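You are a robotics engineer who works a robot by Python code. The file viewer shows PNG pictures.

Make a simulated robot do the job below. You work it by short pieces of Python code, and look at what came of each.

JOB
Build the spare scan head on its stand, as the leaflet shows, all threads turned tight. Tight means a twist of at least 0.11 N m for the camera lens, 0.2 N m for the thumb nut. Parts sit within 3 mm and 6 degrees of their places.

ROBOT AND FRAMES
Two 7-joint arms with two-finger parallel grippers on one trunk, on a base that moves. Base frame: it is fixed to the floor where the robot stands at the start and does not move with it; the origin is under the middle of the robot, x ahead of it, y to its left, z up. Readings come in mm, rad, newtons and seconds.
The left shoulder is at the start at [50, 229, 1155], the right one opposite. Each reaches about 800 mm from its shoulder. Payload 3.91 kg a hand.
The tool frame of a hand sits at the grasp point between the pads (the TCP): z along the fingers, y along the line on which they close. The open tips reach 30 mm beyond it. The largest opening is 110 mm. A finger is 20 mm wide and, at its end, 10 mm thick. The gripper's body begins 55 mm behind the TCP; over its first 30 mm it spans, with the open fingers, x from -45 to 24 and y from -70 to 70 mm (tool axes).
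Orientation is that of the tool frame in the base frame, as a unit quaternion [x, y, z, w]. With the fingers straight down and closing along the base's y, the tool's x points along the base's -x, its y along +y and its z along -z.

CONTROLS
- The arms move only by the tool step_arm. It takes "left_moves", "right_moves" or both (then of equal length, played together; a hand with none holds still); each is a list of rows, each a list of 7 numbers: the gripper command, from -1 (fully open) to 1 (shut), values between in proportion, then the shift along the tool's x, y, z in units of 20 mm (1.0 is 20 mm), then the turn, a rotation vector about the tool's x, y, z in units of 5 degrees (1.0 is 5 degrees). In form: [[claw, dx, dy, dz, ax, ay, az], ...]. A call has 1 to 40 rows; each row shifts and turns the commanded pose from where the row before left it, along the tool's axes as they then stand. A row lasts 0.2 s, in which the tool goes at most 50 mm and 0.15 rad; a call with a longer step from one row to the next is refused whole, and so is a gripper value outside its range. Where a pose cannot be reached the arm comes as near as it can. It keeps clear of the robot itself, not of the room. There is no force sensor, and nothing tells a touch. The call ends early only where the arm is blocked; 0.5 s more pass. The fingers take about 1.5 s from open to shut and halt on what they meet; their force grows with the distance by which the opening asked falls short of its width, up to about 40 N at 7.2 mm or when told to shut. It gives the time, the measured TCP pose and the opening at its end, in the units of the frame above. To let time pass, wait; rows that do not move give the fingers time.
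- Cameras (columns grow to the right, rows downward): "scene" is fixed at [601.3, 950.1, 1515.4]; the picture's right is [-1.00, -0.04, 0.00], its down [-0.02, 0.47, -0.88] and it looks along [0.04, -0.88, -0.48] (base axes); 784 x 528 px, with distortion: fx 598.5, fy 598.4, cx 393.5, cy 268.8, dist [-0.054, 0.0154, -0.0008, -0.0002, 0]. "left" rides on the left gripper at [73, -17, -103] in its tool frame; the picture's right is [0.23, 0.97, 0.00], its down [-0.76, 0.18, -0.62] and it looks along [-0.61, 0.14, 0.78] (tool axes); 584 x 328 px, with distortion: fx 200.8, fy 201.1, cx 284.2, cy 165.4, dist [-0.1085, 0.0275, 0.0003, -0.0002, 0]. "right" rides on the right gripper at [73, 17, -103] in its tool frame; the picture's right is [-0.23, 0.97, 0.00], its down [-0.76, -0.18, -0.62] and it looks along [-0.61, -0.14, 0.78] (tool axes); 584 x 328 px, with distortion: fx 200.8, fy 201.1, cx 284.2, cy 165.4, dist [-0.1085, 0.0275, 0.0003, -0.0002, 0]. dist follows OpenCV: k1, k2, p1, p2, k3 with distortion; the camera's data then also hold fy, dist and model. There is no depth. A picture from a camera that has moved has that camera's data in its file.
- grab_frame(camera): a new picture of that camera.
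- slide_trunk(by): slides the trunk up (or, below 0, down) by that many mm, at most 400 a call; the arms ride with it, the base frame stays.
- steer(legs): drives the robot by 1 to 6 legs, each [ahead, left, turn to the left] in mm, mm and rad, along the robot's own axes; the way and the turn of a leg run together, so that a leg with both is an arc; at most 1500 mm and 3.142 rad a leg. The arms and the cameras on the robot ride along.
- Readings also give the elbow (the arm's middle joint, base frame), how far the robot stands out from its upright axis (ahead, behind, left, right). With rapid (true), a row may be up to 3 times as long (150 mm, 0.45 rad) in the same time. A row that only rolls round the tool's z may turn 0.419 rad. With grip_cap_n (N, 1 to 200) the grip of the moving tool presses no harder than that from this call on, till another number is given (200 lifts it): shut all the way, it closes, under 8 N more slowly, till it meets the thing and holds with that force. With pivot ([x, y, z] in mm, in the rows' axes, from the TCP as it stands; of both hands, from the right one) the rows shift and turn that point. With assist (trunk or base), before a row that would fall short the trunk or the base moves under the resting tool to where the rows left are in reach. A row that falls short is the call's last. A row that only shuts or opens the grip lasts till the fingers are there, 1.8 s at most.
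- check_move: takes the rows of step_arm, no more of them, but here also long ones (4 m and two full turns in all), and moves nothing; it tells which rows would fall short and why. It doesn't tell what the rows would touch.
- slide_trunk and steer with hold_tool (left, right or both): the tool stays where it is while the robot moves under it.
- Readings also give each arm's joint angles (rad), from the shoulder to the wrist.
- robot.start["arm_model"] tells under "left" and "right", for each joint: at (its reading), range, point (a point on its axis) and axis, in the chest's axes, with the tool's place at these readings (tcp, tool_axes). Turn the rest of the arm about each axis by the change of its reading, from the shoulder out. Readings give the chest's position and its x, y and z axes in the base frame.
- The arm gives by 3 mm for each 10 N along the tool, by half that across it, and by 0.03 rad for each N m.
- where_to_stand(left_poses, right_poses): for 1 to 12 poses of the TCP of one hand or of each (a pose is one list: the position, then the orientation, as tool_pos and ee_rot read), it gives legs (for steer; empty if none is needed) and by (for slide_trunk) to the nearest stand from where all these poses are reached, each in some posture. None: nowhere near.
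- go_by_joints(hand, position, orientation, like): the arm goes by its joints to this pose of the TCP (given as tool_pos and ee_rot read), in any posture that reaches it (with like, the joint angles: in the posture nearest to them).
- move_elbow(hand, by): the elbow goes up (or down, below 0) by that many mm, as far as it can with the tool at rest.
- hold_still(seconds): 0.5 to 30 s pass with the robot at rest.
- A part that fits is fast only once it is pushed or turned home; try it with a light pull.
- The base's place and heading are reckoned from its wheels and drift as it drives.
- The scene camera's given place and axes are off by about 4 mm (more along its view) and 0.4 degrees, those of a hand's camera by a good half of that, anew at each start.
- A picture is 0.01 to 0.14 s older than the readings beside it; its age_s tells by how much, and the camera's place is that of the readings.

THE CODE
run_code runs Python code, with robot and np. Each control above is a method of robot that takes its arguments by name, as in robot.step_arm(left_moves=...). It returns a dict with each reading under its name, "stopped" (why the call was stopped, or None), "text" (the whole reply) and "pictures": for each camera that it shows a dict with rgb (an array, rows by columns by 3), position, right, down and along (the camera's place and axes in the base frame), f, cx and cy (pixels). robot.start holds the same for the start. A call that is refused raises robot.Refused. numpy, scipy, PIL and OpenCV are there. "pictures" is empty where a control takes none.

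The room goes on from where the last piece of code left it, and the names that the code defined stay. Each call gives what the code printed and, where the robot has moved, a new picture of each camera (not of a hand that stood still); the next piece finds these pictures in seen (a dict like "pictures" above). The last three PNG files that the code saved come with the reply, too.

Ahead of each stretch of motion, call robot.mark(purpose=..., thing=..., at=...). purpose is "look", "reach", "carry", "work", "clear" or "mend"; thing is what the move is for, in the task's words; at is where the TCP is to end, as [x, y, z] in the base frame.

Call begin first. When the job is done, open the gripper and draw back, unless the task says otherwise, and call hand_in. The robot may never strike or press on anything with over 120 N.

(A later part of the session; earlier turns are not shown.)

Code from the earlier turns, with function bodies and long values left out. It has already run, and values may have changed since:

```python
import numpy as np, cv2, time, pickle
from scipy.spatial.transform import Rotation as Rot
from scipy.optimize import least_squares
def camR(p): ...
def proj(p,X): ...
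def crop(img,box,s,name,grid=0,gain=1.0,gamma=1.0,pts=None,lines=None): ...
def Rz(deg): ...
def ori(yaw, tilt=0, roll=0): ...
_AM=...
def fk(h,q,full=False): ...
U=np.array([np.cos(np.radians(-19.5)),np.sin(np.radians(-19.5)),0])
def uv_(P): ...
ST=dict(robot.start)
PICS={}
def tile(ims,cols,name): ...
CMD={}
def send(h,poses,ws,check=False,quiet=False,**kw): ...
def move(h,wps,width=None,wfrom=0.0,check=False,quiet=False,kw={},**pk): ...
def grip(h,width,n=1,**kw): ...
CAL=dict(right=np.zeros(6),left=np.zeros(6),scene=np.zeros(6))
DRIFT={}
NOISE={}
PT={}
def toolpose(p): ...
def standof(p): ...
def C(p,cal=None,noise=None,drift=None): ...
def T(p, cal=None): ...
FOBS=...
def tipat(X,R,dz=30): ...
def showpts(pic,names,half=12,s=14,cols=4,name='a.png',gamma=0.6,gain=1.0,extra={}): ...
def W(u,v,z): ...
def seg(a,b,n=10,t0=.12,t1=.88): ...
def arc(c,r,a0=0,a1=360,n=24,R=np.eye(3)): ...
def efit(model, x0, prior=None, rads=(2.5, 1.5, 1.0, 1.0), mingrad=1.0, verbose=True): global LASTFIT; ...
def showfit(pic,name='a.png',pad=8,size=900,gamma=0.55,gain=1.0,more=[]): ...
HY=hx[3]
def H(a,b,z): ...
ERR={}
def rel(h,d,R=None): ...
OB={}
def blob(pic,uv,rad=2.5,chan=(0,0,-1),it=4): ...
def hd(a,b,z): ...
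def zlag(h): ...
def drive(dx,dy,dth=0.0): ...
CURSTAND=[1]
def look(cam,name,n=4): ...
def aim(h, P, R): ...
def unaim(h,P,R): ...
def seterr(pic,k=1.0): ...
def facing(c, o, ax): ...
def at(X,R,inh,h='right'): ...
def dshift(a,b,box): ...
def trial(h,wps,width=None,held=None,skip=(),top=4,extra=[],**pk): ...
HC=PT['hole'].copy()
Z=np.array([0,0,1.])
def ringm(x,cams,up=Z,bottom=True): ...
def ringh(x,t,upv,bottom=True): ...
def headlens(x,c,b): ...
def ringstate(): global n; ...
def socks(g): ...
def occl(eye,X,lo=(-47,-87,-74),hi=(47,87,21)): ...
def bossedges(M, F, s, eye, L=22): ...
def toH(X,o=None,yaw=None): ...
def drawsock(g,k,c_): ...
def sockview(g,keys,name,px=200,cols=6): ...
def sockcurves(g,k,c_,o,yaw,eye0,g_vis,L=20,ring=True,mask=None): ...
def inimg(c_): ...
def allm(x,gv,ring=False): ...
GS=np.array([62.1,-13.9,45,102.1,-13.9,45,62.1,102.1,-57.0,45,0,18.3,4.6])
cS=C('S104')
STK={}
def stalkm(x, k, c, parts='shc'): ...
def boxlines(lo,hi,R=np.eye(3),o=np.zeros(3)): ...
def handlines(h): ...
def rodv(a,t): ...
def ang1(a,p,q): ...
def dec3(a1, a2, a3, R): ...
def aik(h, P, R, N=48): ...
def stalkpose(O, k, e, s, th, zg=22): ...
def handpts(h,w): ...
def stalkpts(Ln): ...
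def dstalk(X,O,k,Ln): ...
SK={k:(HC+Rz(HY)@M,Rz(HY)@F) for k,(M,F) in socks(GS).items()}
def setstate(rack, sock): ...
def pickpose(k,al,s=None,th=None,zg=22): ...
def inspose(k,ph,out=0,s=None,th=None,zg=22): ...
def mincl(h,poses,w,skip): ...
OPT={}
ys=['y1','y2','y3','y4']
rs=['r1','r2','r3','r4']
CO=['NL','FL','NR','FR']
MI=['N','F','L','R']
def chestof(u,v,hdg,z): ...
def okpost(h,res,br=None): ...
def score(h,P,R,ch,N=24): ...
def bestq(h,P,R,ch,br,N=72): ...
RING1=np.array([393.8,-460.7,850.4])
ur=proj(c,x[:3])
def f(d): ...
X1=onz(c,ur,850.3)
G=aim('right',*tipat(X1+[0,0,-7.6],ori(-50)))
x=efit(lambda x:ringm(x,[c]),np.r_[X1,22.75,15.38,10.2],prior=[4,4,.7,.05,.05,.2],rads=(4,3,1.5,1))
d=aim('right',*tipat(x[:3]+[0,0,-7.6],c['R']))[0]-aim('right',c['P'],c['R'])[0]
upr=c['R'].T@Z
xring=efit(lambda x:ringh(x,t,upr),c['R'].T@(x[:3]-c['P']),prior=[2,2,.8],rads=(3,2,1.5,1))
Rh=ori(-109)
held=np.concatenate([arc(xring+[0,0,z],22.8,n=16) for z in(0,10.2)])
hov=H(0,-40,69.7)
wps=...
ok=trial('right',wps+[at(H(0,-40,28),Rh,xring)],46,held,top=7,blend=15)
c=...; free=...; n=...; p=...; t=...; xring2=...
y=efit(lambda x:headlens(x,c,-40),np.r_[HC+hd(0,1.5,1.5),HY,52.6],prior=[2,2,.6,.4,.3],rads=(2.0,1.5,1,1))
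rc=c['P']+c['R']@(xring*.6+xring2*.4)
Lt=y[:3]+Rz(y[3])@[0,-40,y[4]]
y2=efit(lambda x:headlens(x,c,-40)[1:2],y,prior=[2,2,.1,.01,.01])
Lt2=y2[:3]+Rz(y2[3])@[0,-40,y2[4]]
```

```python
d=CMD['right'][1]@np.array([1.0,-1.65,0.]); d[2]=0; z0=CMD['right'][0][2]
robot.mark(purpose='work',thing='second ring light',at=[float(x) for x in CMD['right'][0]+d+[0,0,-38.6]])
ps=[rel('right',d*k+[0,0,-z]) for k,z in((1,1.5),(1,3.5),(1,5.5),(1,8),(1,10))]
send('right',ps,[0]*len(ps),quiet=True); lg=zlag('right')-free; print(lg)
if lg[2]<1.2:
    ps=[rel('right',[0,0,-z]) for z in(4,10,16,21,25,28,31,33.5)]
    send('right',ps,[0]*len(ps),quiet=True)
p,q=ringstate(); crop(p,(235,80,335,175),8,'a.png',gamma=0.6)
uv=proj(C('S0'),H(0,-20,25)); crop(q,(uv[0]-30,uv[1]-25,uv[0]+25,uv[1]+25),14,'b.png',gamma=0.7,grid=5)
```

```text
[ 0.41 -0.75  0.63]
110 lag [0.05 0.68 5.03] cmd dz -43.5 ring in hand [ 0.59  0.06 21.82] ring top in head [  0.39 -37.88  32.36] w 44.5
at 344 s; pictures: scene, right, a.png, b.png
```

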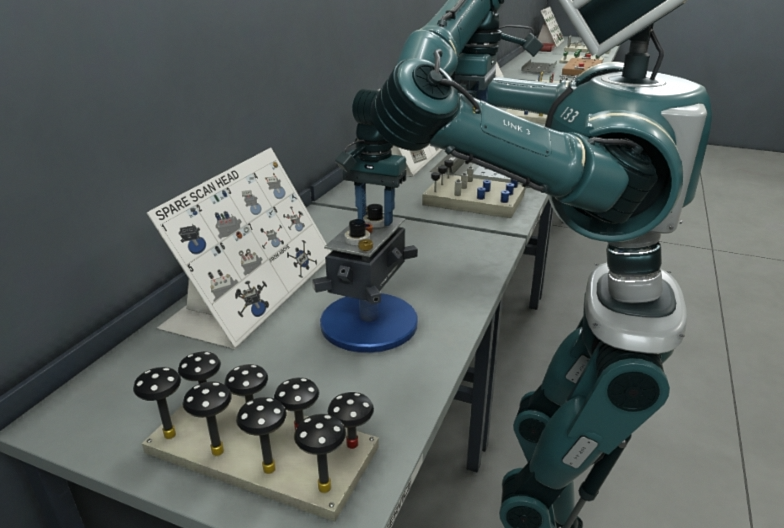

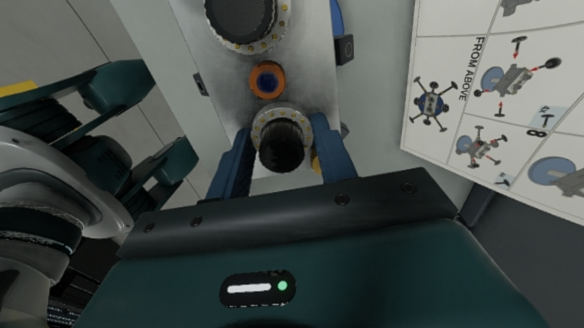

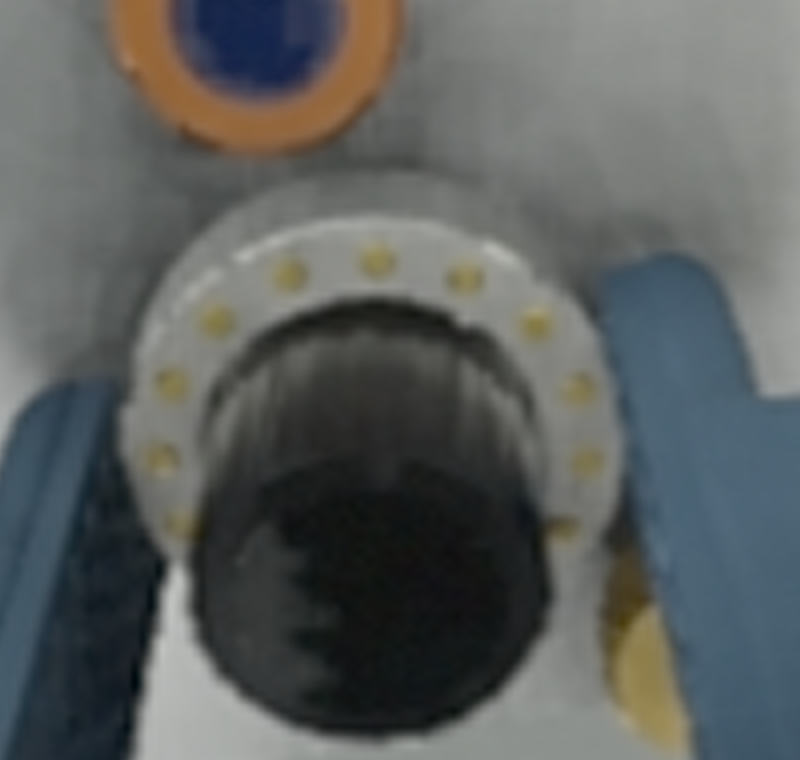

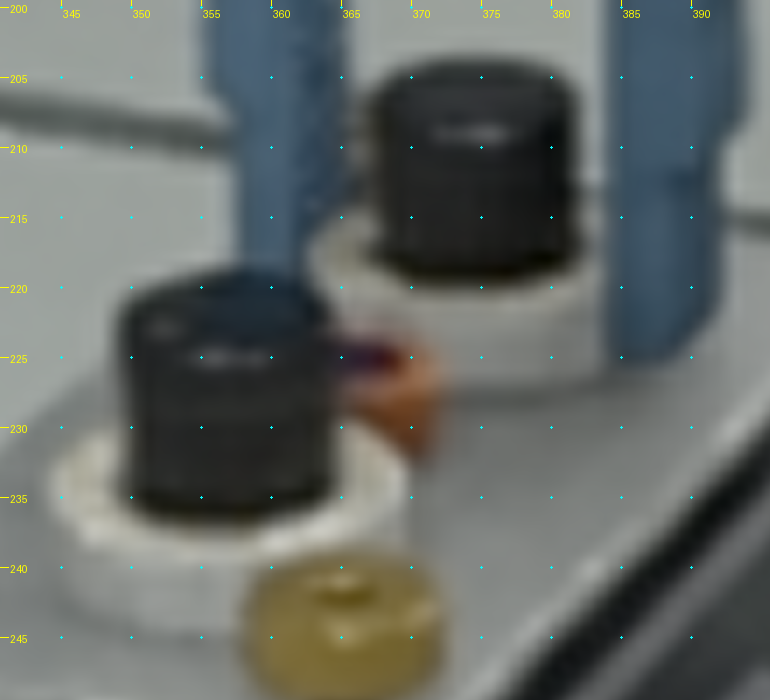

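```python
robot.mark(purpose='work',thing='second ring light',at=[float(x) for x in CMD['right'][0]])
send('right',[rel('right',[0,0,-2.2])],[0],quiet=True); p,q=ringstate(); a=n
lg=(zlag('right')-free)[2]
ps=[rel('right',[0,0,lg/2]),rel('right',[0,0,lg+1.5])]; send('right',ps,[0]*2,quiet=True); p,q=ringstate()
print('push',dshift('R110',f'R{a}',(246,58,290,100)),dshift('S110',f'S{a}',(380,200,396,228)))
print('pull',dshift(f'R{a}',f'R{n}',(246,58,290,100)),dshift(f'S{a}',f'S{n}',(380,200,396,228)))
```

```text
111 lag [0.22 0.65 7.27] cmd dz -45.700000000000045 ring in hand [ 1.05  0.08 20.98] ring top in head [  0.43 -37.72  32.27] w 44.5
112 lag [-0.9   0.59 -1.33] cmd dz -36.933996508366135 ring in hand [ 0.95 -0.   21.62] ring top in head [  0.46 -37.73  32.26] w 44.5
push (array([-0.13,  0.45], dtype=float32), 0.9771) (array([-0.13,  0.11], dtype=float32), 0.9849)
pull (array([-0.05,  0.09], dtype=float32), 0.9945) (array([-0.02, -0.05], dtype=float32), 0.9985)
at 346 s; pictures: scene
```

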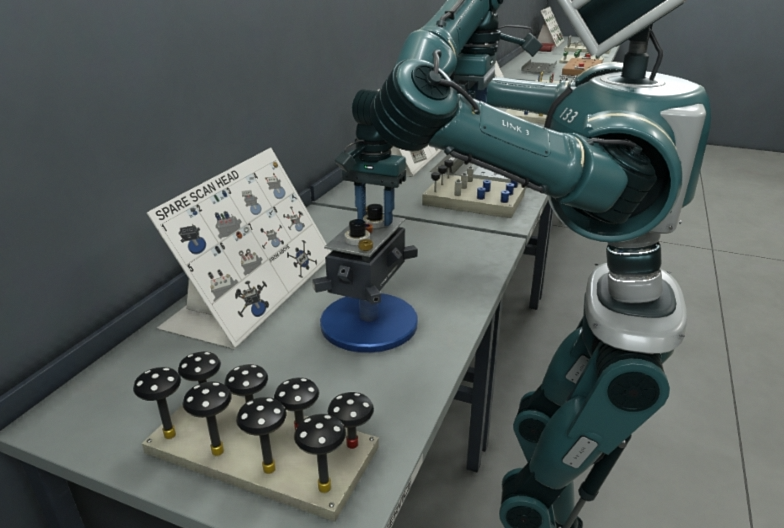

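```python
FS=(245,25,-14,1242); chF=chestof(*FS); tR=T('R112')
def rotU(a): return Rot.from_rotvec(np.radians(a)*U).as_matrix()
for nm,Pp,Rp in(('a',W(640,-270,1000),rotU(35)@ori(-19.5)),('b',W(620,-260,1000),rotU(40)@ori(-19.5,10)),('c',W(600,-270,990),rotU(45)@ori(-19.5,15)),('d',W(600,-260,980),rotU(50)@ori(-19.5,5))):
    cam=Pp+Rp@tR['position']
    print(nm,uv_(cam).round(0),{k:proj(tR,Rp.T@(SK[k][0]+SK[k][1][:,2]*o-Pp)).round(0).tolist() for k,o in(('FR',0),('NR',0),('R',0))},proj(tR,Rp.T@(SK['FR'][0]+SK['FR'][1][:,2]*110-Pp)).round(0),bestq('right',Pp,Rp,chF,1))
```

```text
a [ 567. -315. 1096.] {'FR': [439.0, 103.0], 'NR': [459.0, 18.0], 'R': [482.0, 67.0]} [410. 160.] (np.float64(0.26), array([ 0.75,  0.74, -0.64,  1.64, -1.56,  1.65, -2.74]), array([ 357., -446., 1080.]))
b [ 530. -304. 1081.] {'FR': [416.0, 87.0], 'NR': [436.0, 5.0], 'R': [455.0, 56.0]} [388. 143.] (np.float64(0.3), array([ 0.55,  0.85, -0.53,  1.84, -1.55,  1.42, -2.71]), array([ 306., -459., 1070.]))
c [ 502. -315. 1061.] {'FR': [405.0, 79.0], 'NR': [424.0, 2.0], 'R': [442.0, 51.0]} [381. 133.] (np.float64(0.23), array([ 0.3 ,  0.82, -0.28,  1.91, -1.56,  1.4 , -2.77]), array([ 264., -445., 1042.]))
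d [ 518. -323. 1057.] {'FR': [395.0, 107.0], 'NR': [404.0, 38.0], 'R': [426.0, 78.0]} [378. 160.] (np.float64(0.17), array([ 0.35,  0.63, -0.22,  1.75, -1.56,  1.67, -2.83]), array([ 297., -409., 1011.]))
at 346 s; pictures: none, as the robot has not moved
```

```python
Pp,Rp=W(615,-265,1005),rotU(42)@ori(-28,3)
bo=np.array(ST['robot x, y, heading']); bt,Rt=unaim('none',np.r_[bo[:2],0],Rz(np.degrees(bo[2]))); hnow=np.degrees(np.arctan2(Rt[1,0],Rt[0,0]))+19.5; print(uv_(bt),hnow)
A_=Rz(hnow-FS[2]); Pn_=bt+A_@(Pp-W(FS[0],FS[1],0)); Rn_=A_@Rp; print(uv_(Pn_))
wps=[rel('right',[0,0,55]),aim('right',H(5,-140,112),ori(-85)),aim('right',Pn_,Rn_)]
ok=trial('right',wps,58,top=6,skip=('lensR',),blend=18)
if ok:
    robot.mark(purpose='clear',thing='second ring light',at=[float(x) for x in wps[-1][0]])
    s=rel('right',[0,0,-1.2]); send('right',[s,s],[0,56],quiet=True)
    move('right',wps,110,wfrom=0.3,blend=18)
    n+=1; p=look('right',f'R{n}',3); q=look('scene',f'S{n}',6); pl_=look('left',f'L{n}',3); print(n)
    uv=proj(C('S0'),H(0,0,25)); crop(q,(uv[0]-30,uv[1]-25,uv[0]+25,uv[1]+25),14,'b.png',gamma=0.7,grid=5)
```

```text
[229.41  27.27   0.  ] 5.57589467495494
[ 675.19 -122.   1005.  ]
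clearance: [('studs', (8.6, 1, 'tip')), ('mod1', (15.4, 1, 'tip')), ('cap', (29.6, 1, 'tip')), ('head', (35.4, 1, 'tip')), ('boss', (49.8, 1, 'tip')), ('lens1', (51.9, 1, 'tip'))]
17 rows: every row is in reach
right t=350.2 P=[ 589.  -349.  1007.2] err=[-0.81 -2.77  1.63] rot_err(deg,tool)=[-0.23 -0.11  0.2 ] fk-cmd=[ 0.07 -1.88  0.32] w=109.7 q=[ 1.09  1.03 -1.24  1.74 -1.14  1.21 -2.69] elbow=[296.6, -578.2, 1167.6] chest=[221.0, -52.2, 1240.7] stopped=None
113
at 350 s; pictures: scene, right, b.png
```

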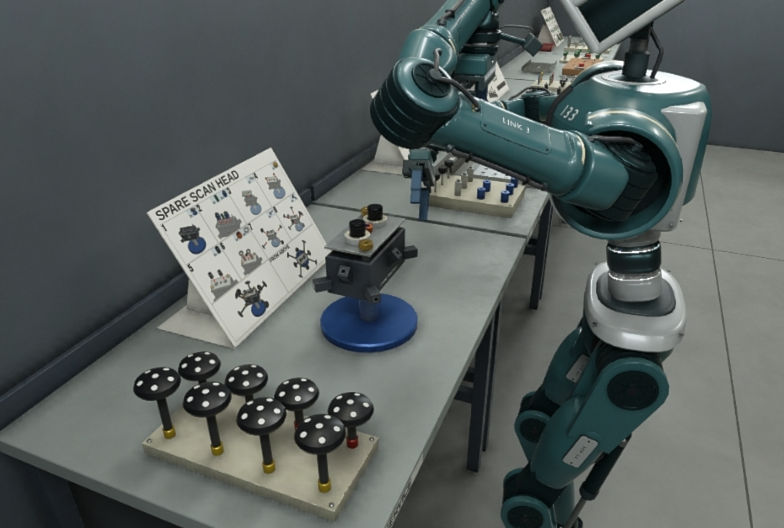

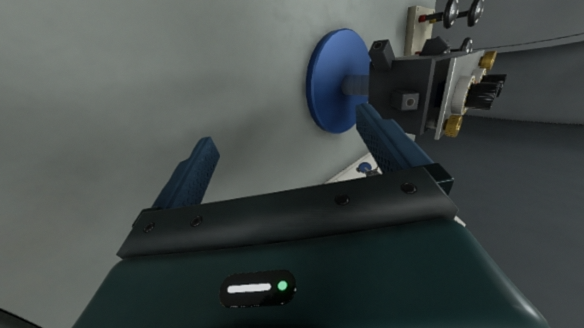

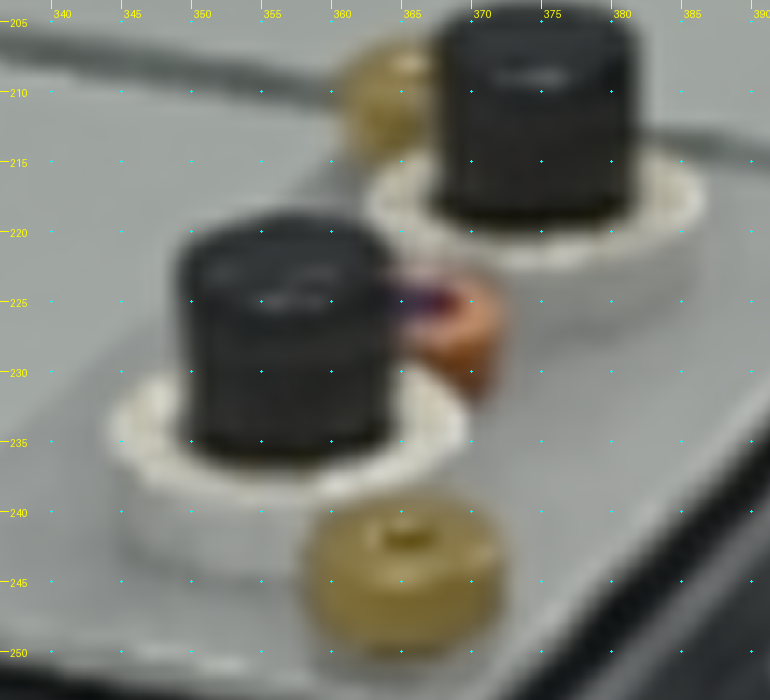

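```python
tgt=aim('none',W(FS[0],FS[1],0),np.eye(3))[0]; dth=np.radians(FS[2]-hnow); print(tgt[:2]-bo[:2],dth)
robot.mark(purpose='reach',thing='long marker stalk',at=[float(x) for x in pickpose('y1',165)[0]])
r=drive(*(tgt[:2]-bo[:2]),dth)
CURSTAND[0]=5; DRIFT[5]=DRIFT[4].copy()
n+=1; p=look('right',f'R{n}',4); q=look('scene',f'S{n}',4); pl_=look('left',f'L{n}',4); print(n,uv_(C(p)['P']),uv_(C(pl_)['P']))
CMD['right']=toolpose(p); CMD['left']=toolpose(pl_); ERR.pop('right',None); ERR.pop('left',None)
def headlines(c_):
    L=[l for k in SK for l in drawsock(GS,k,c_)]+[arc(H(0,0,31.6),6.6,n=30),arc(H(-30,70,34),12,n=30),arc(H(30,-70,34),12,n=30)]+[arc(STK[k],4,n=10) for k in STK]
    return [proj(c_,l) for l in L if (((l-c_['position'])@c_['along'])>20).all()]
crop(p,(330,0,530,160),5,'a.png',gamma=.6,lines=headlines(C(p))); crop(pl_,(220,60,520,220),4,'b.png',gamma=.6,lines=headlines(C(pl_)))
```

```text
[13.82 -7.55] -0.3416638161015888
t: 352.2
left_tool_pos: [513.6, -136.8, 1280.1]
left_ee_rot: [0.301, 0.954, 0.001, 0.0]
left_width: 109.9
left_joint angles: [1.993, 0.552, -1.155, 2.075, 2.229, -1.904, 1.717]
left_elbow: [692.4, 77.2, 1362.2]
right_tool_pos: [480.1, -464.7, 1007.0]
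right_ee_rot: [0.246, 0.901, 0.351, 0.06]
right_width: 109.7
right_joint angles: [1.094, 1.031, -1.241, 1.737, -1.143, 1.215, -2.69]
right_elbow: [128.5, -578.0, 1167.0]
trunk travel left (down, up): [-461.0, 42.0]
robot x, y, heading: [236.2, -61.2, -0.607]
stands out: [505.0, 295.0, 443.0, 553.0]
chest position: [234.9, -60.4, 1240.5]
chest axes: [[0.8186, -0.5744, 0.0], [0.5744, 0.8186, -0.0001], [0.0, 0.0001, 1.0]]
114 [ 614.63 -270.4  1006.61] [ 531.02   47.33 1279.67]
at 352 s; pictures: scene, right, left, a.png, b.png
```

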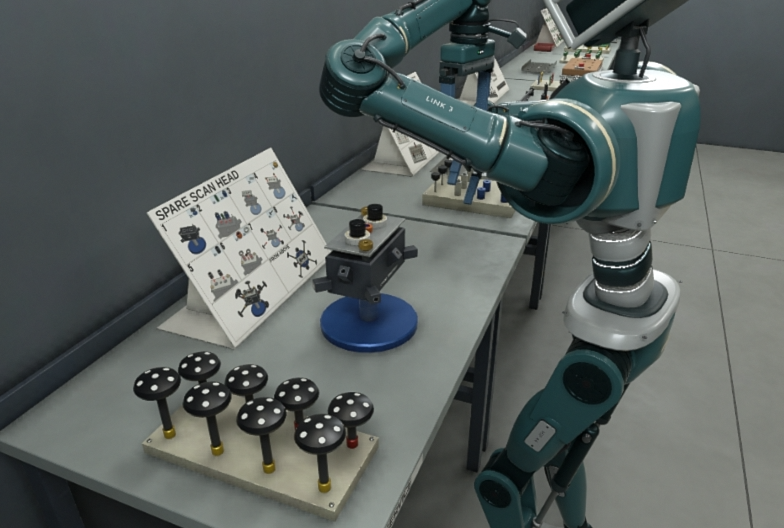

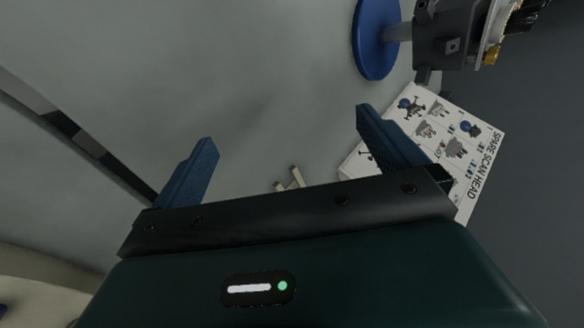

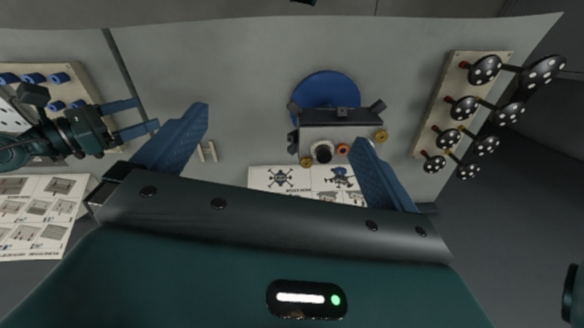

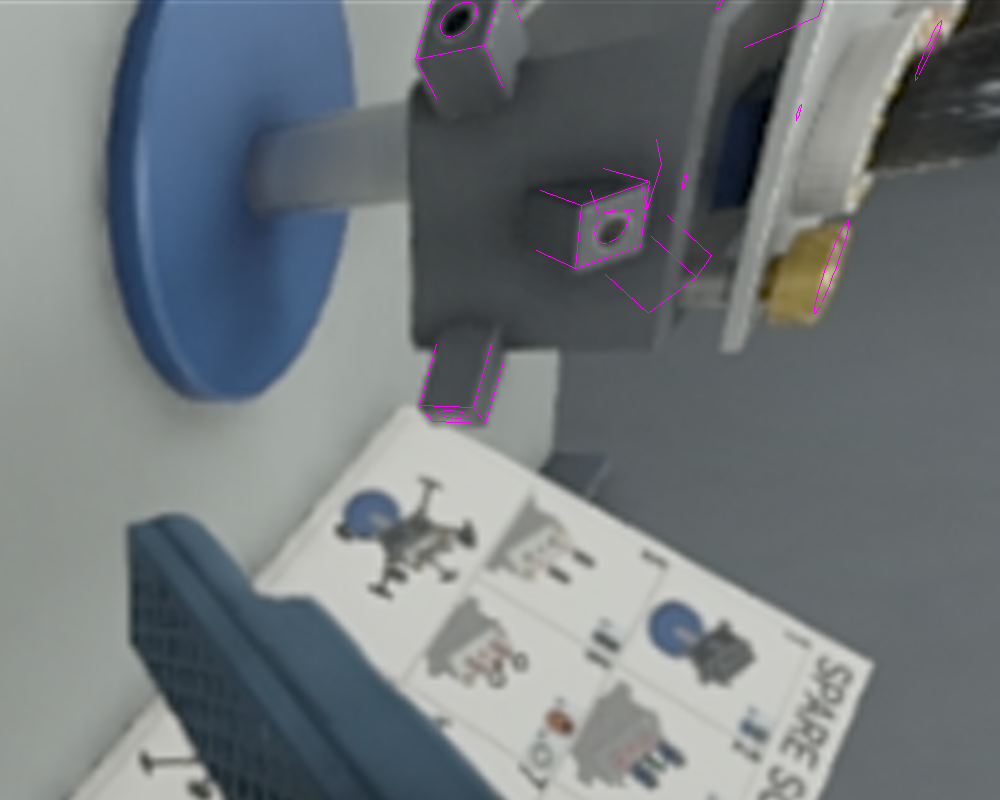

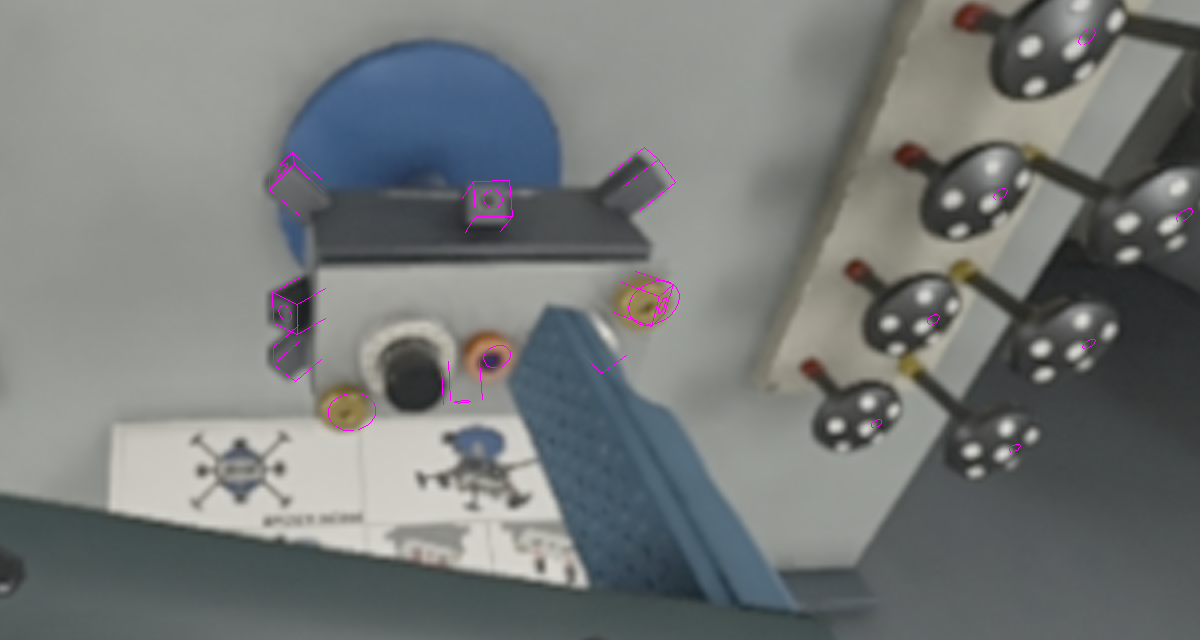

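```python
ring_sc={'y1':[(303,434),(321.5,439.8),(336.3,428.2),(327.2,416.4),(306.7,419.6)],'r1':[(336.2,409),(353,414),(365.5,404.4),(356.8,394),(338.8,396.8)],'y4':[(139.3,382.8),(153.8,387.2),(170.2,378.4),(165.6,368.8),(147.3,371.4)]}
for k,L in ring_sc.items():
    us=np.array([blob('S104',u,3,chan=(1,1,1)) for u in L])
    def f(x):
        a=np.radians(x[2]+72*np.arange(5)*x[3]); return (proj(cS,STK[k]+np.c_[x[0]*np.cos(a),x[0]*np.sin(a),-x[1]*np.ones(5)])-us).ravel()
    best=min([least_squares(lambda x:f(np.r_[x,sg]),[21,4,a0]) for a0 in(0,90,180,270) for sg in(1,-1)],key=lambda s:s.cost); print(k,best.x,best.x[2]%72,best.fun.round(1))
```

```text
y1 [22.75  3.64 35.13] 35.134774963009576 [-0.4 -0.  -0.4  0.  -0.3  0.  -0.4 -0.  -0.3  0.1]
r1 [23.62  2.61 34.87] 34.87100100021077 [-0.7 -0.5 -0.  -0.3  0.7 -0.7 -0.2  1.   0.1  0.5]
y4 [-23.47   3.42 215.13] 71.13102589284736 [-0.8 -0.5 -0.2 -0.2  0.3 -0.6  0.   0.5  0.2  1.1]
at 352 s; pictures: none, as the robot has not moved
```

```python
src='''
DOTG=np.array([23.2,3.5]); PH={k:35. for k in STK}
def dotsof(top,ph,g=None,Rk=np.eye(3)):
    g=DOTG if g is None else g; a=np.radians(ph+72*np.arange(5)); X=np.r_[[[0,0,0.]],np.c_[g[0]*np.cos(a),g[0]*np.sin(a),-g[1]*np.ones(5)]]
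    N=np.r_[[[0,0,1.]],np.c_[.3*np.cos(a),.3*np.sin(a),.954*np.ones(5)]]; return top+X@Rk.T,N@Rk.T
def finddots(c,X,N,search=5,mincos=0.28):
    img=np.asarray(c['rgb'],np.float32).min(2); e=c['position']-X; D=np.linalg.norm(e,axis=1); cosv=(e*N).sum(1)/D
    Y=(X-c['position'])@camR(c).T; u=proj(c,X); Hh,Ww=img.shape
    ok=(cosv>mincos)&(Y[:,2]>10)&(np.abs(Y[:,0]/Y[:,2])<2.0)&(np.abs(Y[:,1]/Y[:,2])<1.2)&(u[:,0]>6)&(u[:,0]<Ww-6)&(u[:,1]>6)&(u[:,1]<Hh-6)
    if ok.sum()<2: return {}
    g=np.arange(-search,search+.01,.5); SX,SY=np.meshgrid(g,g); sm=cv2.GaussianBlur(img,(0,0),1.0)
    S=sum(cv2.remap(sm,(SX+p[0]).astype(np.float32),(SY+p[1]).astype(np.float32),cv2.INTER_LINEAR) for p in u[ok]); i=np.unravel_index(S.argmax(),S.shape); sh=np.array([SX[i],SY[i]]); out={}
    for j in np.where(ok)[0]:
        F=facing(c,X[j],N[j]) if cosv[j]<0.9999 else np.eye(3); J=np.c_[proj(c,X[j]+F[:,0])-u[j],proj(c,X[j]+F[:,1])-u[j]]
        Cv=J@J.T*4.3**2+np.eye(2)*0.5; Lc=np.linalg.cholesky(Cv); t=np.arange(-1.6,1.61,.08); A,B=np.meshgrid(t,t); rr=np.hypot(A,B); p=u[j]+sh
        for it in range(4):
            G=np.stack([A,B],-1)@Lc.T; v=cv2.remap(img,(G[...,0]+p[0]).astype(np.float32),(G[...,1]+p[1]).astype(np.float32),cv2.INTER_CUBIC)
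            hi=np.median(v[rr<.4]); ringv=v[(rr>1.35)&(rr<1.6)]; lo=np.percentile(ringv,70)
            if hi-lo<25: p=None; break
            w=np.clip((v-lo)/(hi-lo)*2.5-.9,0,1)*(rr<1.45); p=p+(G*w[...,None]).sum((0,1))/w.sum()
        if p is None: continue
        ar=w.sum()*.08**2/np.pi
        if 0.45<ar<1.3 and np.linalg.norm(p-u[j]-sh)<2.5 and np.percentile(ringv,92)<lo+.5*(hi-lo): out[j]=p
    return out
DOBS={}; KOBS={}
def grabdots(pic,names,search=4):
    c=C(pic); o={}
    for k in names:
        X,N=dotsof(STK[k],PH[k]); d=finddots(c,X,N,search)
        if len(d)>=2:
            for j,u in d.items(): o[(k,j)]=u
    DOBS[pic]=o; return {k:sum(1 for a,b in o if a==k) for k in names}
STK0=dict(STK); CAL0={k:v.copy() for k,v in CAL.items()}; HO=np.zeros(4)
def BA2(verbose=True):
    # stalk tops, dot pattern, left mount, drift of stands 4 and 5, reading noise
    names=list(STK); pics=sorted(set(DOBS)|set(KOBS)); hp=[p for p in pics if p[0]!='S']
    x0=np.concatenate([CAL['left'],DRIFT[4],DRIFT[5],DOTG]+[np.r_[STK[k],PH[k]] for k in names]+[NOISE.get(p,np.zeros(6)) for p in hp]); i1=14+32
    D={p:(np.array([names.index(a)*6+b for a,b in DOBS[p]],int),np.array(list(DOBS[p].values())).reshape(-1,2)) for p in DOBS}
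    K={p:(np.array([o[0] for o in KOBS[p]]),np.array([o[1] for o in KOBS[p]]),np.array([o[2] if len(o)>2 else .35 for o in KOBS[p]])) for p in KOBS}
    cache={}
    def cam(p,x):
        P=PICS[p]; st=standof(P); cal=x[:6] if p[0]=='L' else CAL[P['cam']]; d=x[6:9] if st==4 else x[9:12] if st==5 else DRIFT.get(st,np.zeros(3))
        nn=x[i1+6*hp.index(p):i1+6*hp.index(p)+6] if p[0]!='S' else np.zeros(6); key=(p,np.r_[cal,d,nn].tobytes())
        if key not in cache: cache[key]=C(P,cal,nn,d)
        return cache[key]
    def f(x,per=False):
        S=x[14:i1].reshape(8,4); X=np.concatenate([dotsof(s[:3],s[3],x[12:14])[0] for s in S]); r=[]; pp={}
        for p in pics:
            c=cam(p,x); e=[]
            if p in D and len(D[p][0]): e.append((proj(c,X[D[p][0]])-D[p][1])); r.append(e[-1].ravel()/(.3 if p[0]!='S' else .4))
            if p in K: e.append(proj(c,K[p][0])-K[p][1]); r.append((e[-1]/K[p][2][:,None]).ravel())
            pp[p]=np.concatenate(e) if e else np.zeros((1,2))
        if per: return pp
        F=[o for o in FOBS if o[0]=='left']; q=T(PICS['L0'],x[:6]); r.append(((proj(q,np.array([o[1] for o in F]))-np.array([o[2] for o in F]))/np.array([o[3] for o in F])[:,None]).ravel())
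        r+=[x[:6]/[2,2,2,.25,.25,.25],x[6:12]/[15,15,2,15,15,2],x[i1:]/np.tile([.45,.45,.45,.1,.1,.1],len(hp)),(S[:4*2:2,2]-S[0,2])/.15,(S[1::2,2]-S[1,2])/.15]
        return np.concatenate(r)
    s=least_squares(f,x0,loss='soft_l1',f_scale=1.5,x_scale='jac',max_nfev=12); x=s.x; sd=np.sqrt(np.diag(np.linalg.pinv(s.jac.T@s.jac)))
    CAL['left']=x[:6].copy(); DRIFT[4]=x[6:9].copy(); DRIFT[5]=x[9:12].copy(); DOTG[:]=x[12:14]
    for i,k in enumerate(names): STK[k]=x[14+4*i:17+4*i].copy(); PH[k]=x[17+4*i]
    for i,p in enumerate(hp): NOISE[p]=x[i1+6*i:i1+6*i+6].copy()
    if verbose:
        print('left',CAL['left'],'+-',sd[:6],'drift',DRIFT[4],DRIFT[5],'+-',sd[9:12],'dots',DOTG)
        print('; '.join(f'{k} {uv_(STK[k]).round(1)} {PH[k]:.0f}' for k in names))
        print('; '.join(f'{p} n{len(e)} {np.sqrt((e**2).mean()):.2f}' for p,e in f(x,True).items()))
'''
open('lib8.py','w').write(src); exec(src); print(list(STK))
for k in('S104','R63','R64','R65','R13','L106','L109','L113','L114'): print(k,grabdots(k,list(STK),3))
tile([crop(PICS['L114'],(410,40,584,190),4,None,gamma=.7,pts=list(DOBS['L114'].values())),crop(PICS['R64'],(0,60,220,230),3.3,None,gamma=.7,pts=list(DOBS['R64'].values()))],2,'a.png')
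LM=dict(capw=H(0,0,31.6),nutL=H(-30,70,33),nutR=H(30,-70,33),sN=SK['N'][0],sR=SK['R'][0],sNR=SK['NR'][0])
showpts('L114',['capw','nutL','nutR','sN'],half=8,s=16,cols=4,name='b.png',extra=LM); showpts('R114',['sR','sNR'],half=8,s=16,cols=4,name='c.png',extra=LM)
```

```text
['y1', 'r1', 'y2', 'r2', 'y3', 'r3', 'y4', 'r4']
S104 {'y1': 6, 'r1': 6, 'y2': 6, 'r2': 6, 'y3': 6, 'r3': 6, 'y4': 6, 'r4': 6}
R63 {'y1': 5, 'r1': 6, 'y2': 4, 'r2': 6, 'y3': 0, 'r3': 6, 'y4': 0, 'r4': 0}
R64 {'y1': 0, 'r1': 3, 'y2': 4, 'r2': 5, 'y3': 4, 'r3': 6, 'y4': 0, 'r4': 6}
R65 {'y1': 0, 'r1': 0, 'y2': 0, 'r2': 2, 'y3': 3, 'r3': 6, 'y4': 4, 'r4': 5}
R13 {'y1': 0, 'r1': 0, 'y2': 0, 'r2': 4, 'y3': 2, 'r3': 4, 'y4': 3, 'r4': 4}
L106 {'y1': 6, 'r1': 6, 'y2': 6, 'r2': 4, 'y3': 0, 'r3': 0, 'y4': 0, 'r4': 5}
L109 {'y1': 6, 'r1': 6, 'y2': 6, 'r2': 4, 'y3': 0, 'r3': 0, 'y4': 0, 'r4': 5}
L113 {'y1': 6, 'r1': 6, 'y2': 6, 'r2': 4, 'y3': 0, 'r3': 0, 'y4': 0, 'r4': 5}
L114 {'y1': 2, 'r1': 6, 'y2': 5, 'r2': 5, 'y3': 5, 'r3': 5, 'y4': 5, 'r4': 5}
at 352 s; pictures: a.png, b.png, c.png
```

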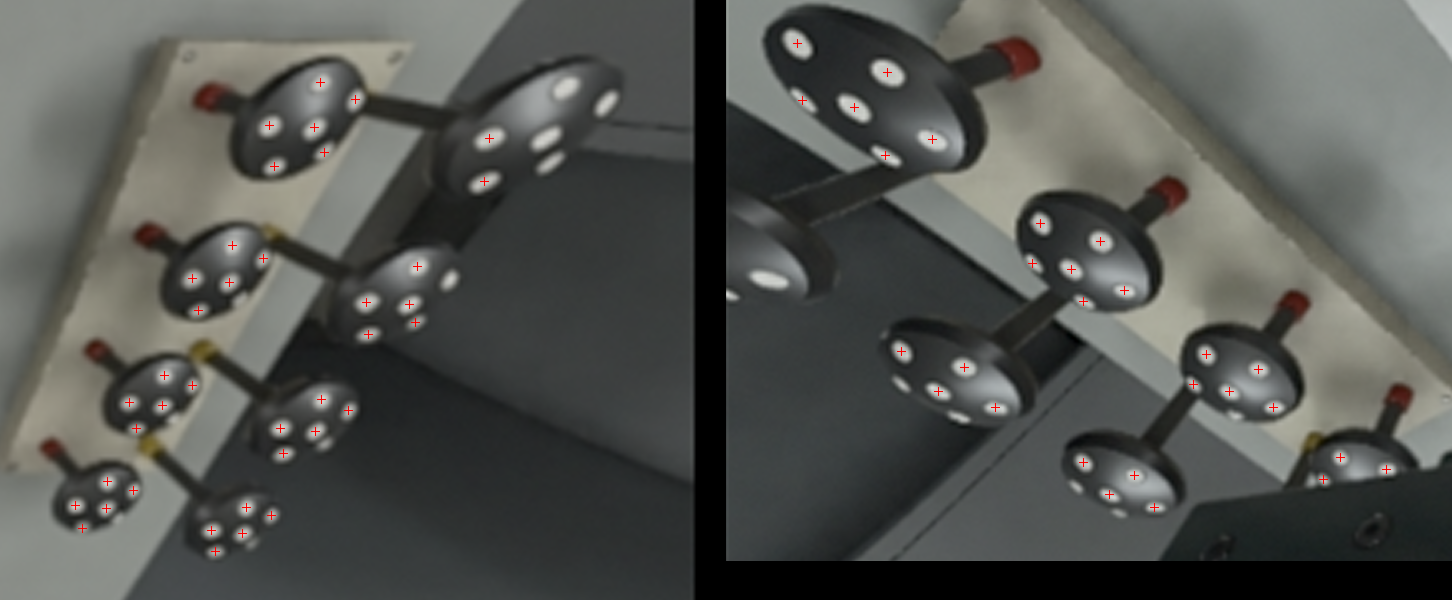

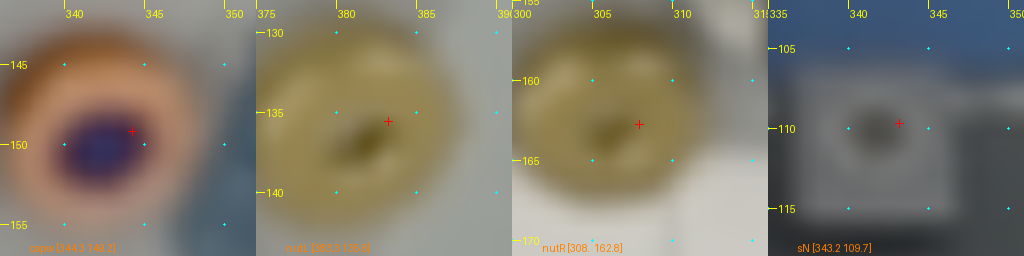

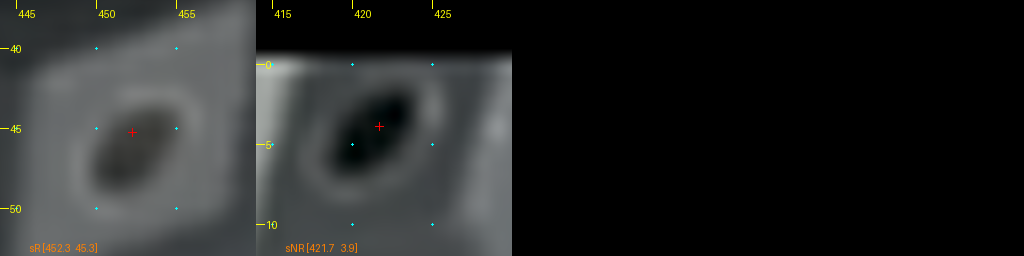

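```python
KOBS['L114']=[(LM['capw'],(342.5,150.3),.25),(LM['nutL'],(381.6,137.1),.4),(LM['nutR'],(306.2,163.5),.4),(LM['sN'],(341.7,110.2),.25)]
KOBS['R114']=[(LM['sR'],(452.3,46.2),.3),(LM['sNR'],(421.3,4.3),.3),(PT['lfBR'],(339,167.5),2.0)][:2]
KOBS['L106']=[(LM['capw'],(261.5,166),.25),(LM['nutL'],(298.4,163.7),.4),(LM['nutR'],(224.2,168.5),.4),(LM['sN'],(270.9,129.3),.25)]
KOBS['R106']=[(RING1,ur,.6)]
KOBS['R109']=[(LM['capw'],(267.9,66.6),.3),(SK['F'][0],(336.4,41.4),.4)]
DOBS.pop('L109'); DOBS.pop('L113')
t0=time.time(); BA2(); print(time.time()-t0)
```

```text
left [-1.15  0.92  2.69 -0.1  -0.06 -0.23] +- [0.47 0.45 0.58 0.1  0.1  0.13] drift [1.53 5.51 0.82] [1.51 9.36 1.35] +- [0.65 0.8  0.2 ] dots [22.66  3.92]
y1 [549.8 591.9 976. ] 35; r1 [550.5 501.7 944.1] 35; y2 [639.7 592.4 976.1] 35; r2 [640.3 502.3 944.1] 35; y3 [729.6 593.1 976.1] 35; r3 [730.2 502.9 944.1] 35; y4 [819.5 593.7 976. ] 35; r4 [820.2 503.5 944. ] 35
L106 n31 0.18; L114 n42 0.11; R106 n1 0.10; R109 n2 0.25; R114 n2 0.19; R13 n17 0.10; R63 n27 0.09; R64 n28 0.07; R65 n20 0.09; S104 n48 0.06
4.0664167404174805
at 352 s; pictures: none, as the robot has not moved
```

```python
def chestnow():
    Rc=Rot.from_matrix(np.array(ST['chest axes']).T).as_matrix(); return unaim('none',np.array(ST['chest position']),Rc)
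chF=chestnow(); print(uv_(chF[0]))
def fkT(q,ch=None,h='left'):
    ch=chF if ch is None else ch; P,R,pts,_=fk(h,q,True); return ch[0]+ch[1]@P,ch[1]@R,ch[0]+pts@ch[1].T
def armcl(q,skip=()):
    P,R,pts=fkT(q); X=np.r_[seg(pts[1],pts[3],8,0.3,1),seg(pts[3],pts[5],10,0,1)]
    return min((round(float(f(X).min())-58),k) for k,f in OB.items() if k not in skip)
def highq(P,R,N=72):
    res=aik('left',chF[1].T@(P-chF[0]),chF[1].T@R,N)
    if res is None: return None
    Q,Mg,E,Wc=res; m=np.minimum(Mg.min(1),Q[:,3]-0.3); k=okpost('left',res,1)&(Q[:,2]<-0.7)&(Q[:,0]>-0.3)
    if not k.any(): return None
    sc_=np.minimum(m,0.5)-0.05*np.abs(Q[:,2]+1.6); i=np.where(k)[0][sc_[k].argmax()]; return round(float(m[i]),2),Q[i],uv_(chF[0]+chF[1]@E[i]).round(0)
for k in ys+rs:
    for a in(120,135,150,165,180):
        if OPT[k][a][0]>=11:
            b=highq(*pickpose(k,a)); 
            if b and b[0]>0.3: print(k,a,*b)
for k in CO+MI:
    for a in(-45,-30,-15,0,15,30,45):
        if OPT[k][a][0]>=15:
            b=highq(*inspose(k,a))
            if b and b[0]>0.15: print(k,a,*b)
```

```text
[ 243.34   20.38 1240.5 ]
y1 135 0.35 [ 0.47  1.62 -2.21  1.01  0.96  1.58  0.42] [ 414.  534. 1234.]
y1 150 0.52 [-0.08  1.69 -1.76  1.26  1.24  1.48  0.34] [ 422.  531. 1258.]
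y1 165 0.59 [-0.2   1.75 -1.67  1.49  1.5   1.42  0.25] [ 429.  528. 1275.]
y1 180 0.63 [-0.29  1.79 -1.59  1.7   1.78  1.38  0.16] [ 436.  524. 1286.]
y2 135 0.55 [ 0.03  1.56 -1.47  0.85  0.78  1.45  0.66] [ 427.  530. 1216.]
y2 150 0.74 [-0.1   1.68 -1.45  1.17  1.1   1.27  0.52] [ 428.  530. 1255.]
y2 165 0.8 [ 0.12  1.76 -1.65  1.43  1.36  1.09  0.38] [ 418.  530. 1279.]
y3 165 0.89 [ 0.32  1.68 -1.53  1.27  1.15  0.83  0.58] [ 421.  532. 1253.]
y4 165 0.68 [ 0.77  1.49 -1.72  0.98  0.8   0.69  0.89] [ 452.  521. 1206.]
r1 120 0.67 [-0.1   1.73 -1.48  1.33  0.68  1.33  0.27] [ 428.  529. 1268.]
r1 135 0.73 [-0.16  1.77 -1.53  1.5   0.99  1.27  0.17] [ 431.  527. 1281.]
r1 150 0.77 [-0.18  1.8  -1.58  1.68  1.28  1.24  0.07] [ 432.  525. 1290.]
r1 165 0.67 [-0.23  1.81 -1.56  1.84  1.57  1.25 -0.04] [ 435.  524. 1293.]
r1 180 0.52 [-0.15  1.81 -1.6   2.    1.86  1.26 -0.15] [ 430.  525. 1293.]
r2 120 0.78 [ 0.58  1.64 -1.77  1.16  0.39  1.23  0.63] [ 421.  532. 1239.]
r2 135 0.84 [ 0.3   1.72 -1.61  1.38  0.73  1.05  0.49] [ 415.  532. 1266.]
r2 150 0.78 [ 0.23  1.78 -1.61  1.59  1.1   0.93  0.3 ] [ 413.  531. 1285.]
r2 165 0.74 [ 0.19  1.81 -1.61  1.77  1.51  0.88  0.06] [ 412.  529. 1295.]
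r2 180 0.58 [ 0.13  1.82 -1.54  1.93  1.94  0.92 -0.19] [ 417.  528. 1296.]
r3 120 0.55 [ 0.59  1.44 -1.52  0.85  0.17  1.27  0.89] [ 457.  517. 1190.]
r3 150 0.8 [ 0.72  1.67 -1.77  1.41  0.78  0.7   0.63] [ 414.  534. 1247.]
r3 165 0.82 [ 0.67  1.72 -1.74  1.61  1.35  0.54  0.22] [ 405.  535. 1260.]
r3 180 0.74 [ 0.37  1.73 -1.47  1.78  2.05  0.61 -0.29] [ 416.  532. 1267.]
r4 135 0.46 [ 0.73  1.33 -1.51  0.76  0.17  1.03  1.1 ] [ 483.  501. 1171.]
r4 150 0.82 [ 0.76  1.47 -1.6   1.12  0.47  0.66  0.98] [ 456.  519. 1204.]
r4 165 1.02 [ 0.48  1.54 -1.32  1.36  1.02  0.36  0.56] [ 440.  526. 1218.]
NL -45 0.55 [ 1.01  1.84 -1.61  1.97 -0.6   1.03 -0.79] [ 372.  538. 1273.]
NL -30 0.36 [ 1.15  1.94 -1.66  2.15 -0.92  0.88 -0.62] [ 338.  538. 1277.]
NL -15 0.18 [ 1.05  2.01 -1.57  2.34 -1.26  0.7  -0.42] [ 322.  534. 1297.]
FL -30 0.19 [ 1.66  0.7  -2.28  0.85 -0.87  1.81 -1.98] [ 633.  352. 1249.]
FL -15 0.38 [ 1.72  0.9  -2.19  1.09 -0.92  1.62 -2.  ] [ 603.  407. 1260.]
FL 0 0.49 [ 1.56  1.12 -1.84  1.26 -1.06  1.51 -2.04] [ 562.  455. 1234.]
FL 15 0.65 [ 1.37  1.27 -1.59  1.39 -1.04  1.35 -2.17] [ 523.  486. 1219.]
FL 30 0.57 [ 1.41  1.39 -1.73  1.46 -0.83  1.13 -2.43] [ 494.  504. 1226.]
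FL 45 0.31 [ 0.53  1.43 -0.83  1.48 -0.72  1.05 -2.69] [ 463.  515. 1196.]
NR -15 0.16 [ 2.3  -0.24 -2.41  2.3  -1.74  0.9  -2.83] [ 551.   90. 1429.]
NR 15 0.31 [ 1.96 -0.01 -2.22  1.94 -1.31  1.38  2.69] [ 626.  141. 1347.]
NR 30 0.36 [ 1.79 -0.   -2.14  1.73 -1.22  1.65  2.48] [ 639.  138. 1299.]
NR 45 0.25 [ 1.76 -0.12 -2.24  1.51 -1.04  1.76  2.25] [ 628.  104. 1285.]
FR -45 0.21 [ 1.66 -0.14 -2.33  0.97 -1.44  1.8  -2.48] [ 629.   98. 1253.]
FR -30 0.28 [ 1.69 -0.04 -2.25  1.   -1.34  1.73 -2.63] [ 641.  129. 1264.]
FR -15 0.22 [ 1.6   0.1  -1.99  0.97 -1.4   1.78 -2.79] [ 652.  167. 1242.]
N -30 0.2 [ 1.8   1.45 -1.88  2.31 -1.24  1.17  1.36] [ 478.  512. 1248.]
N -15 0.24 [ 1.58  1.28 -1.6   2.27 -1.29  1.41  1.38] [ 524.  486. 1241.]
N 0 0.29 [ 1.52  1.11 -1.52  2.22 -1.34  1.64  1.38] [ 566.  452. 1234.]
N 15 0.33 [ 1.86  0.91 -1.91  2.19 -1.29  1.62  1.32] [ 598.  407. 1292.]
N 30 0.36 [ 2.02  0.67 -2.14  2.16 -1.24  1.6   1.24] [ 618.  348. 1340.]
N 45 0.35 [ 2.04  0.47 -2.22  2.13 -1.24  1.65  1.19] [ 629.  290. 1358.]
F -30 0.4 [ 1.93  0.65 -2.1   1.8  -1.62  1.61 -1.48] [ 628.  338. 1322.]
F -15 0.53 [ 1.93  0.82 -2.03  1.92 -1.69  1.47 -1.66] [ 607.  386. 1310.]
F 0 0.53 [ 1.59  1.03 -1.59  1.98 -1.8   1.48 -1.92] [ 582.  435. 1243.]
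F 15 0.52 [ 1.65  1.16 -1.69  1.99 -1.65  1.22 -2.2 ] [ 553.  463. 1250.]
F 30 0.43 [ 1.5   1.25 -1.54  1.93 -1.47  1.09 -2.57] [ 530.  482. 1232.]
L -45 0.21 [ 1.97  1.02 -2.25  1.56 -1.    1.79 -0.4 ] [ 572.  438. 1296.]
L -30 0.29 [ 2.05  1.08 -2.25  1.75 -1.18  1.71 -0.42] [ 557.  451. 1303.]
L -15 0.32 [ 2.11  1.15 -2.24  1.95 -1.37  1.65 -0.45] [ 540.  466. 1303.]
L 0 0.33 [ 1.95  1.28 -2.    2.13 -1.63  1.68 -0.48] [ 519.  487. 1273.]
L 15 0.2 [ 1.4   1.4  -1.41  2.31 -1.89  1.7  -0.59] [ 492.  505. 1232.]
R -45 0.16 [ 1.43  0.67 -1.59  2.35 -2.36  1.73 -2.33] [ 636.  340. 1205.]
R -30 0.22 [ 1.49  0.78 -1.55  2.29 -2.11  1.51 -2.6 ] [ 624.  371. 1221.]
R 15 0.45 [ 1.97  0.69 -2.11  1.83 -1.02  1.11  2.55] [ 620.  352. 1328.]
R 30 0.52 [ 1.63  0.68 -1.71  1.62 -1.05  1.49  2.38] [ 637.  343. 1253.]
R 45 0.46 [ 1.8   0.5  -2.06  1.39 -0.7   1.54  2.01] [ 648.  292. 1294.]
at 352 s; pictures: none, as the robot has not moved
```

```python
setstate(ys+rs,[])
P1,R1=pickpose('y1',165); Ppre=P1-R1[:,2]*85+Z*25; b=highq(Ppre,R1); print(uv_(Ppre),b)
q0=np.array(ST['left_joint angles']); q1=b[1]
P0=fkT(q0)[0]
for s_ in np.linspace(0,1,11):
    q_=q0+(q1-q0)*s_; P_,R_,pts=fkT(q_); dl=(Ppre-P0)/np.linalg.norm(Ppre-P0); dev=np.linalg.norm((P_-P0)-dl*((P_-P0)@dl))
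    print(round(s_,1),uv_(P_).round(0),'dev',round(dev),'elbow',uv_(pts[3]).round(0),mincl('left',[(P_,R_)],110,()),armcl(q_))
```

```text
[457.66 616.54 980.08] (0.38, array([ 0.16,  1.87, -2.18,  1.53,  1.38,  1.59,  0.28]), array([ 399.,  527., 1315.]))
0.0 [ 530.   48. 1279.] dev 0 elbow [ 623.  312. 1360.] (199, 'lensR/tip') (225, 'lens1')
0.1 [ 575.    6. 1233.] dev 75 elbow [ 629.  346. 1306.] (141, 'lensR/tip') (197, 'studs')
0.2 [ 638.  -15. 1176.] dev 161 elbow [ 619.  381. 1257.] (87, 'mod1/tip') (151, 'lens1')
0.3 [ 706.   -1. 1100.] dev 255 elbow [ 596.  415. 1217.] (14, 'studs/finger') (82, 'lens1')
0.4 [ 757.   55. 1009.] dev 337 elbow [ 564.  448. 1190.] (-20, 'head/body') (-6, 'lens1')
0.5 [774. 147. 918.] dev 385 elbow [ 525.  478. 1178.] (-36, 'head/camera') (-34, 'boss')
0.6 [750. 263. 848.] dev 385 elbow [ 485.  503. 1182.] (-19, 'table/finger') (36, 'boss')
0.7 [691. 382. 817.] dev 334 elbow [ 449.  521. 1200.] (-20, 'table/body') (-39, 'r1')
0.8 [612. 489. 831.] dev 242 elbow [ 421.  532. 1231.] (-20, 'table/finger') (7, 'r1')
0.9 [529. 569. 889.] dev 125 elbow [ 403.  534. 1271.] (-8, 'rack/tip') (92, 'y1')
1.0 [458. 617. 980.] dev 0 elbow [ 399.  527. 1315.] (51, 'y1/tip') (192, 'y1')
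at 352 s; pictures: none, as the robot has not moved
```

```python
from scipy.optimize import minimize
Pn0,_=handpts('left',110); Pn0=Pn0[::9]
def coarse(X):
    Y=uv_(X); top=np.where(Y[:,0]>440,np.where(Y[:,1]<300,1090,980),700); d1=Y[:,2]-top
    d1=np.maximum(d1,440-Y[:,0]); Xc=(X-chF[0])@chF[1]; d2=np.maximum(np.maximum(Xc[:,0]-160,np.abs(Xc[:,1])-300),Xc[:,2]-600)
    return np.minimum(d1,d2).min()
def pathcost(qs,show=False,m=9):
    cost=0
    for qa,qb in zip(qs[:-1],qs[1:]):
        T_=[fkT(qa+(qb-qa)*s_) for s_ in np.linspace(0,1,m)]; P_=np.array([t[0] for t in T_]); Wp=np.array([t[2][5] for t in T_]); E_=np.array([t[2][3] for t in T_])
        L=np.linalg.norm(np.diff(P_,axis=0),axis=1).sum(); rot=sum(Rot.from_matrix(a[1].T@b[1]).magnitude() for a,b in zip(T_[:-1],T_[1:]))
        cl=min(coarse(t[0]+Pn0@t[1].T) for t in T_[:-1]); dl=(P_[-1]-P_[0])/np.linalg.norm(P_[-1]-P_[0]); dev=np.linalg.norm((P_-P_[0])-np.outer((P_-P_[0])@dl,dl),axis=1).max()
        cost+=L+100*rot+.5*np.linalg.norm(np.diff(Wp,axis=0),axis=1).sum()+.5*np.linalg.norm(np.diff(E_,axis=0),axis=1).sum()+10*max(0,40-cl)+3*max(0,dev-110)+40*np.abs(qb-qa).max()
        if show: print('L',round(L),'rot',round(np.degrees(rot)),'cl',round(cl),'dev',round(dev),'sink',round(min(P_[0,2],P_[-1,2])-P_[:,2].min()))
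    return cost
rngL=_AM['left']['rng']
def obj(qv): return pathcost([q0,qv,q1],m=7)+2000*np.maximum(0,0.15-np.minimum(qv-rngL[:,0],rngL[:,1]-qv)).sum()
t0=time.time(); out=[]
for g in([1.,1.9,-2.2,1.5,2.0,-0.8,1.],[0.6,1.8,-1.2,1.8,2.0,-0.6,1.],[1.2,1.5,-1.2,1.7,2.2,-1.2,1.2]):
    s=minimize(obj,np.array(g),method='Powell',options=dict(maxfev=700,xtol=.02)); out.append(s); print(round(s.fun),s.x,uv_(fkT(s.x)[0]).round(0),time.time()-t0); pathcost([q0,s.x,q1],True)
```

```text
3105 [ 1.07  2.33 -1.35  2.36  1.82 -0.03  0.29] [ 685.  388. 1172.] 6.9095799922943115
L 471 rot 120 cl 7 dev 111 sink 14
L 444 rot 41 cl -30 dev 101 sink 6
3110 [ 1.11  2.32 -1.38  2.36  1.8  -0.04  0.27] [ 684.  387. 1168.] 14.498393535614014
L 471 rot 119 cl 7 dev 111 sink 12
L 442 rot 40 cl -31 dev 101 sink 7
3166 [ 1.82  2.42 -1.84  2.36  1.47 -0.31  0.25] [ 674.  406. 1151.] 22.379244327545166
L 481 rot 101 cl 12 dev 110 sink 0
L 409 rot 36 cl -30 dev 93 sink 11
at 352 s; pictures: none, as the robot has not moved
```

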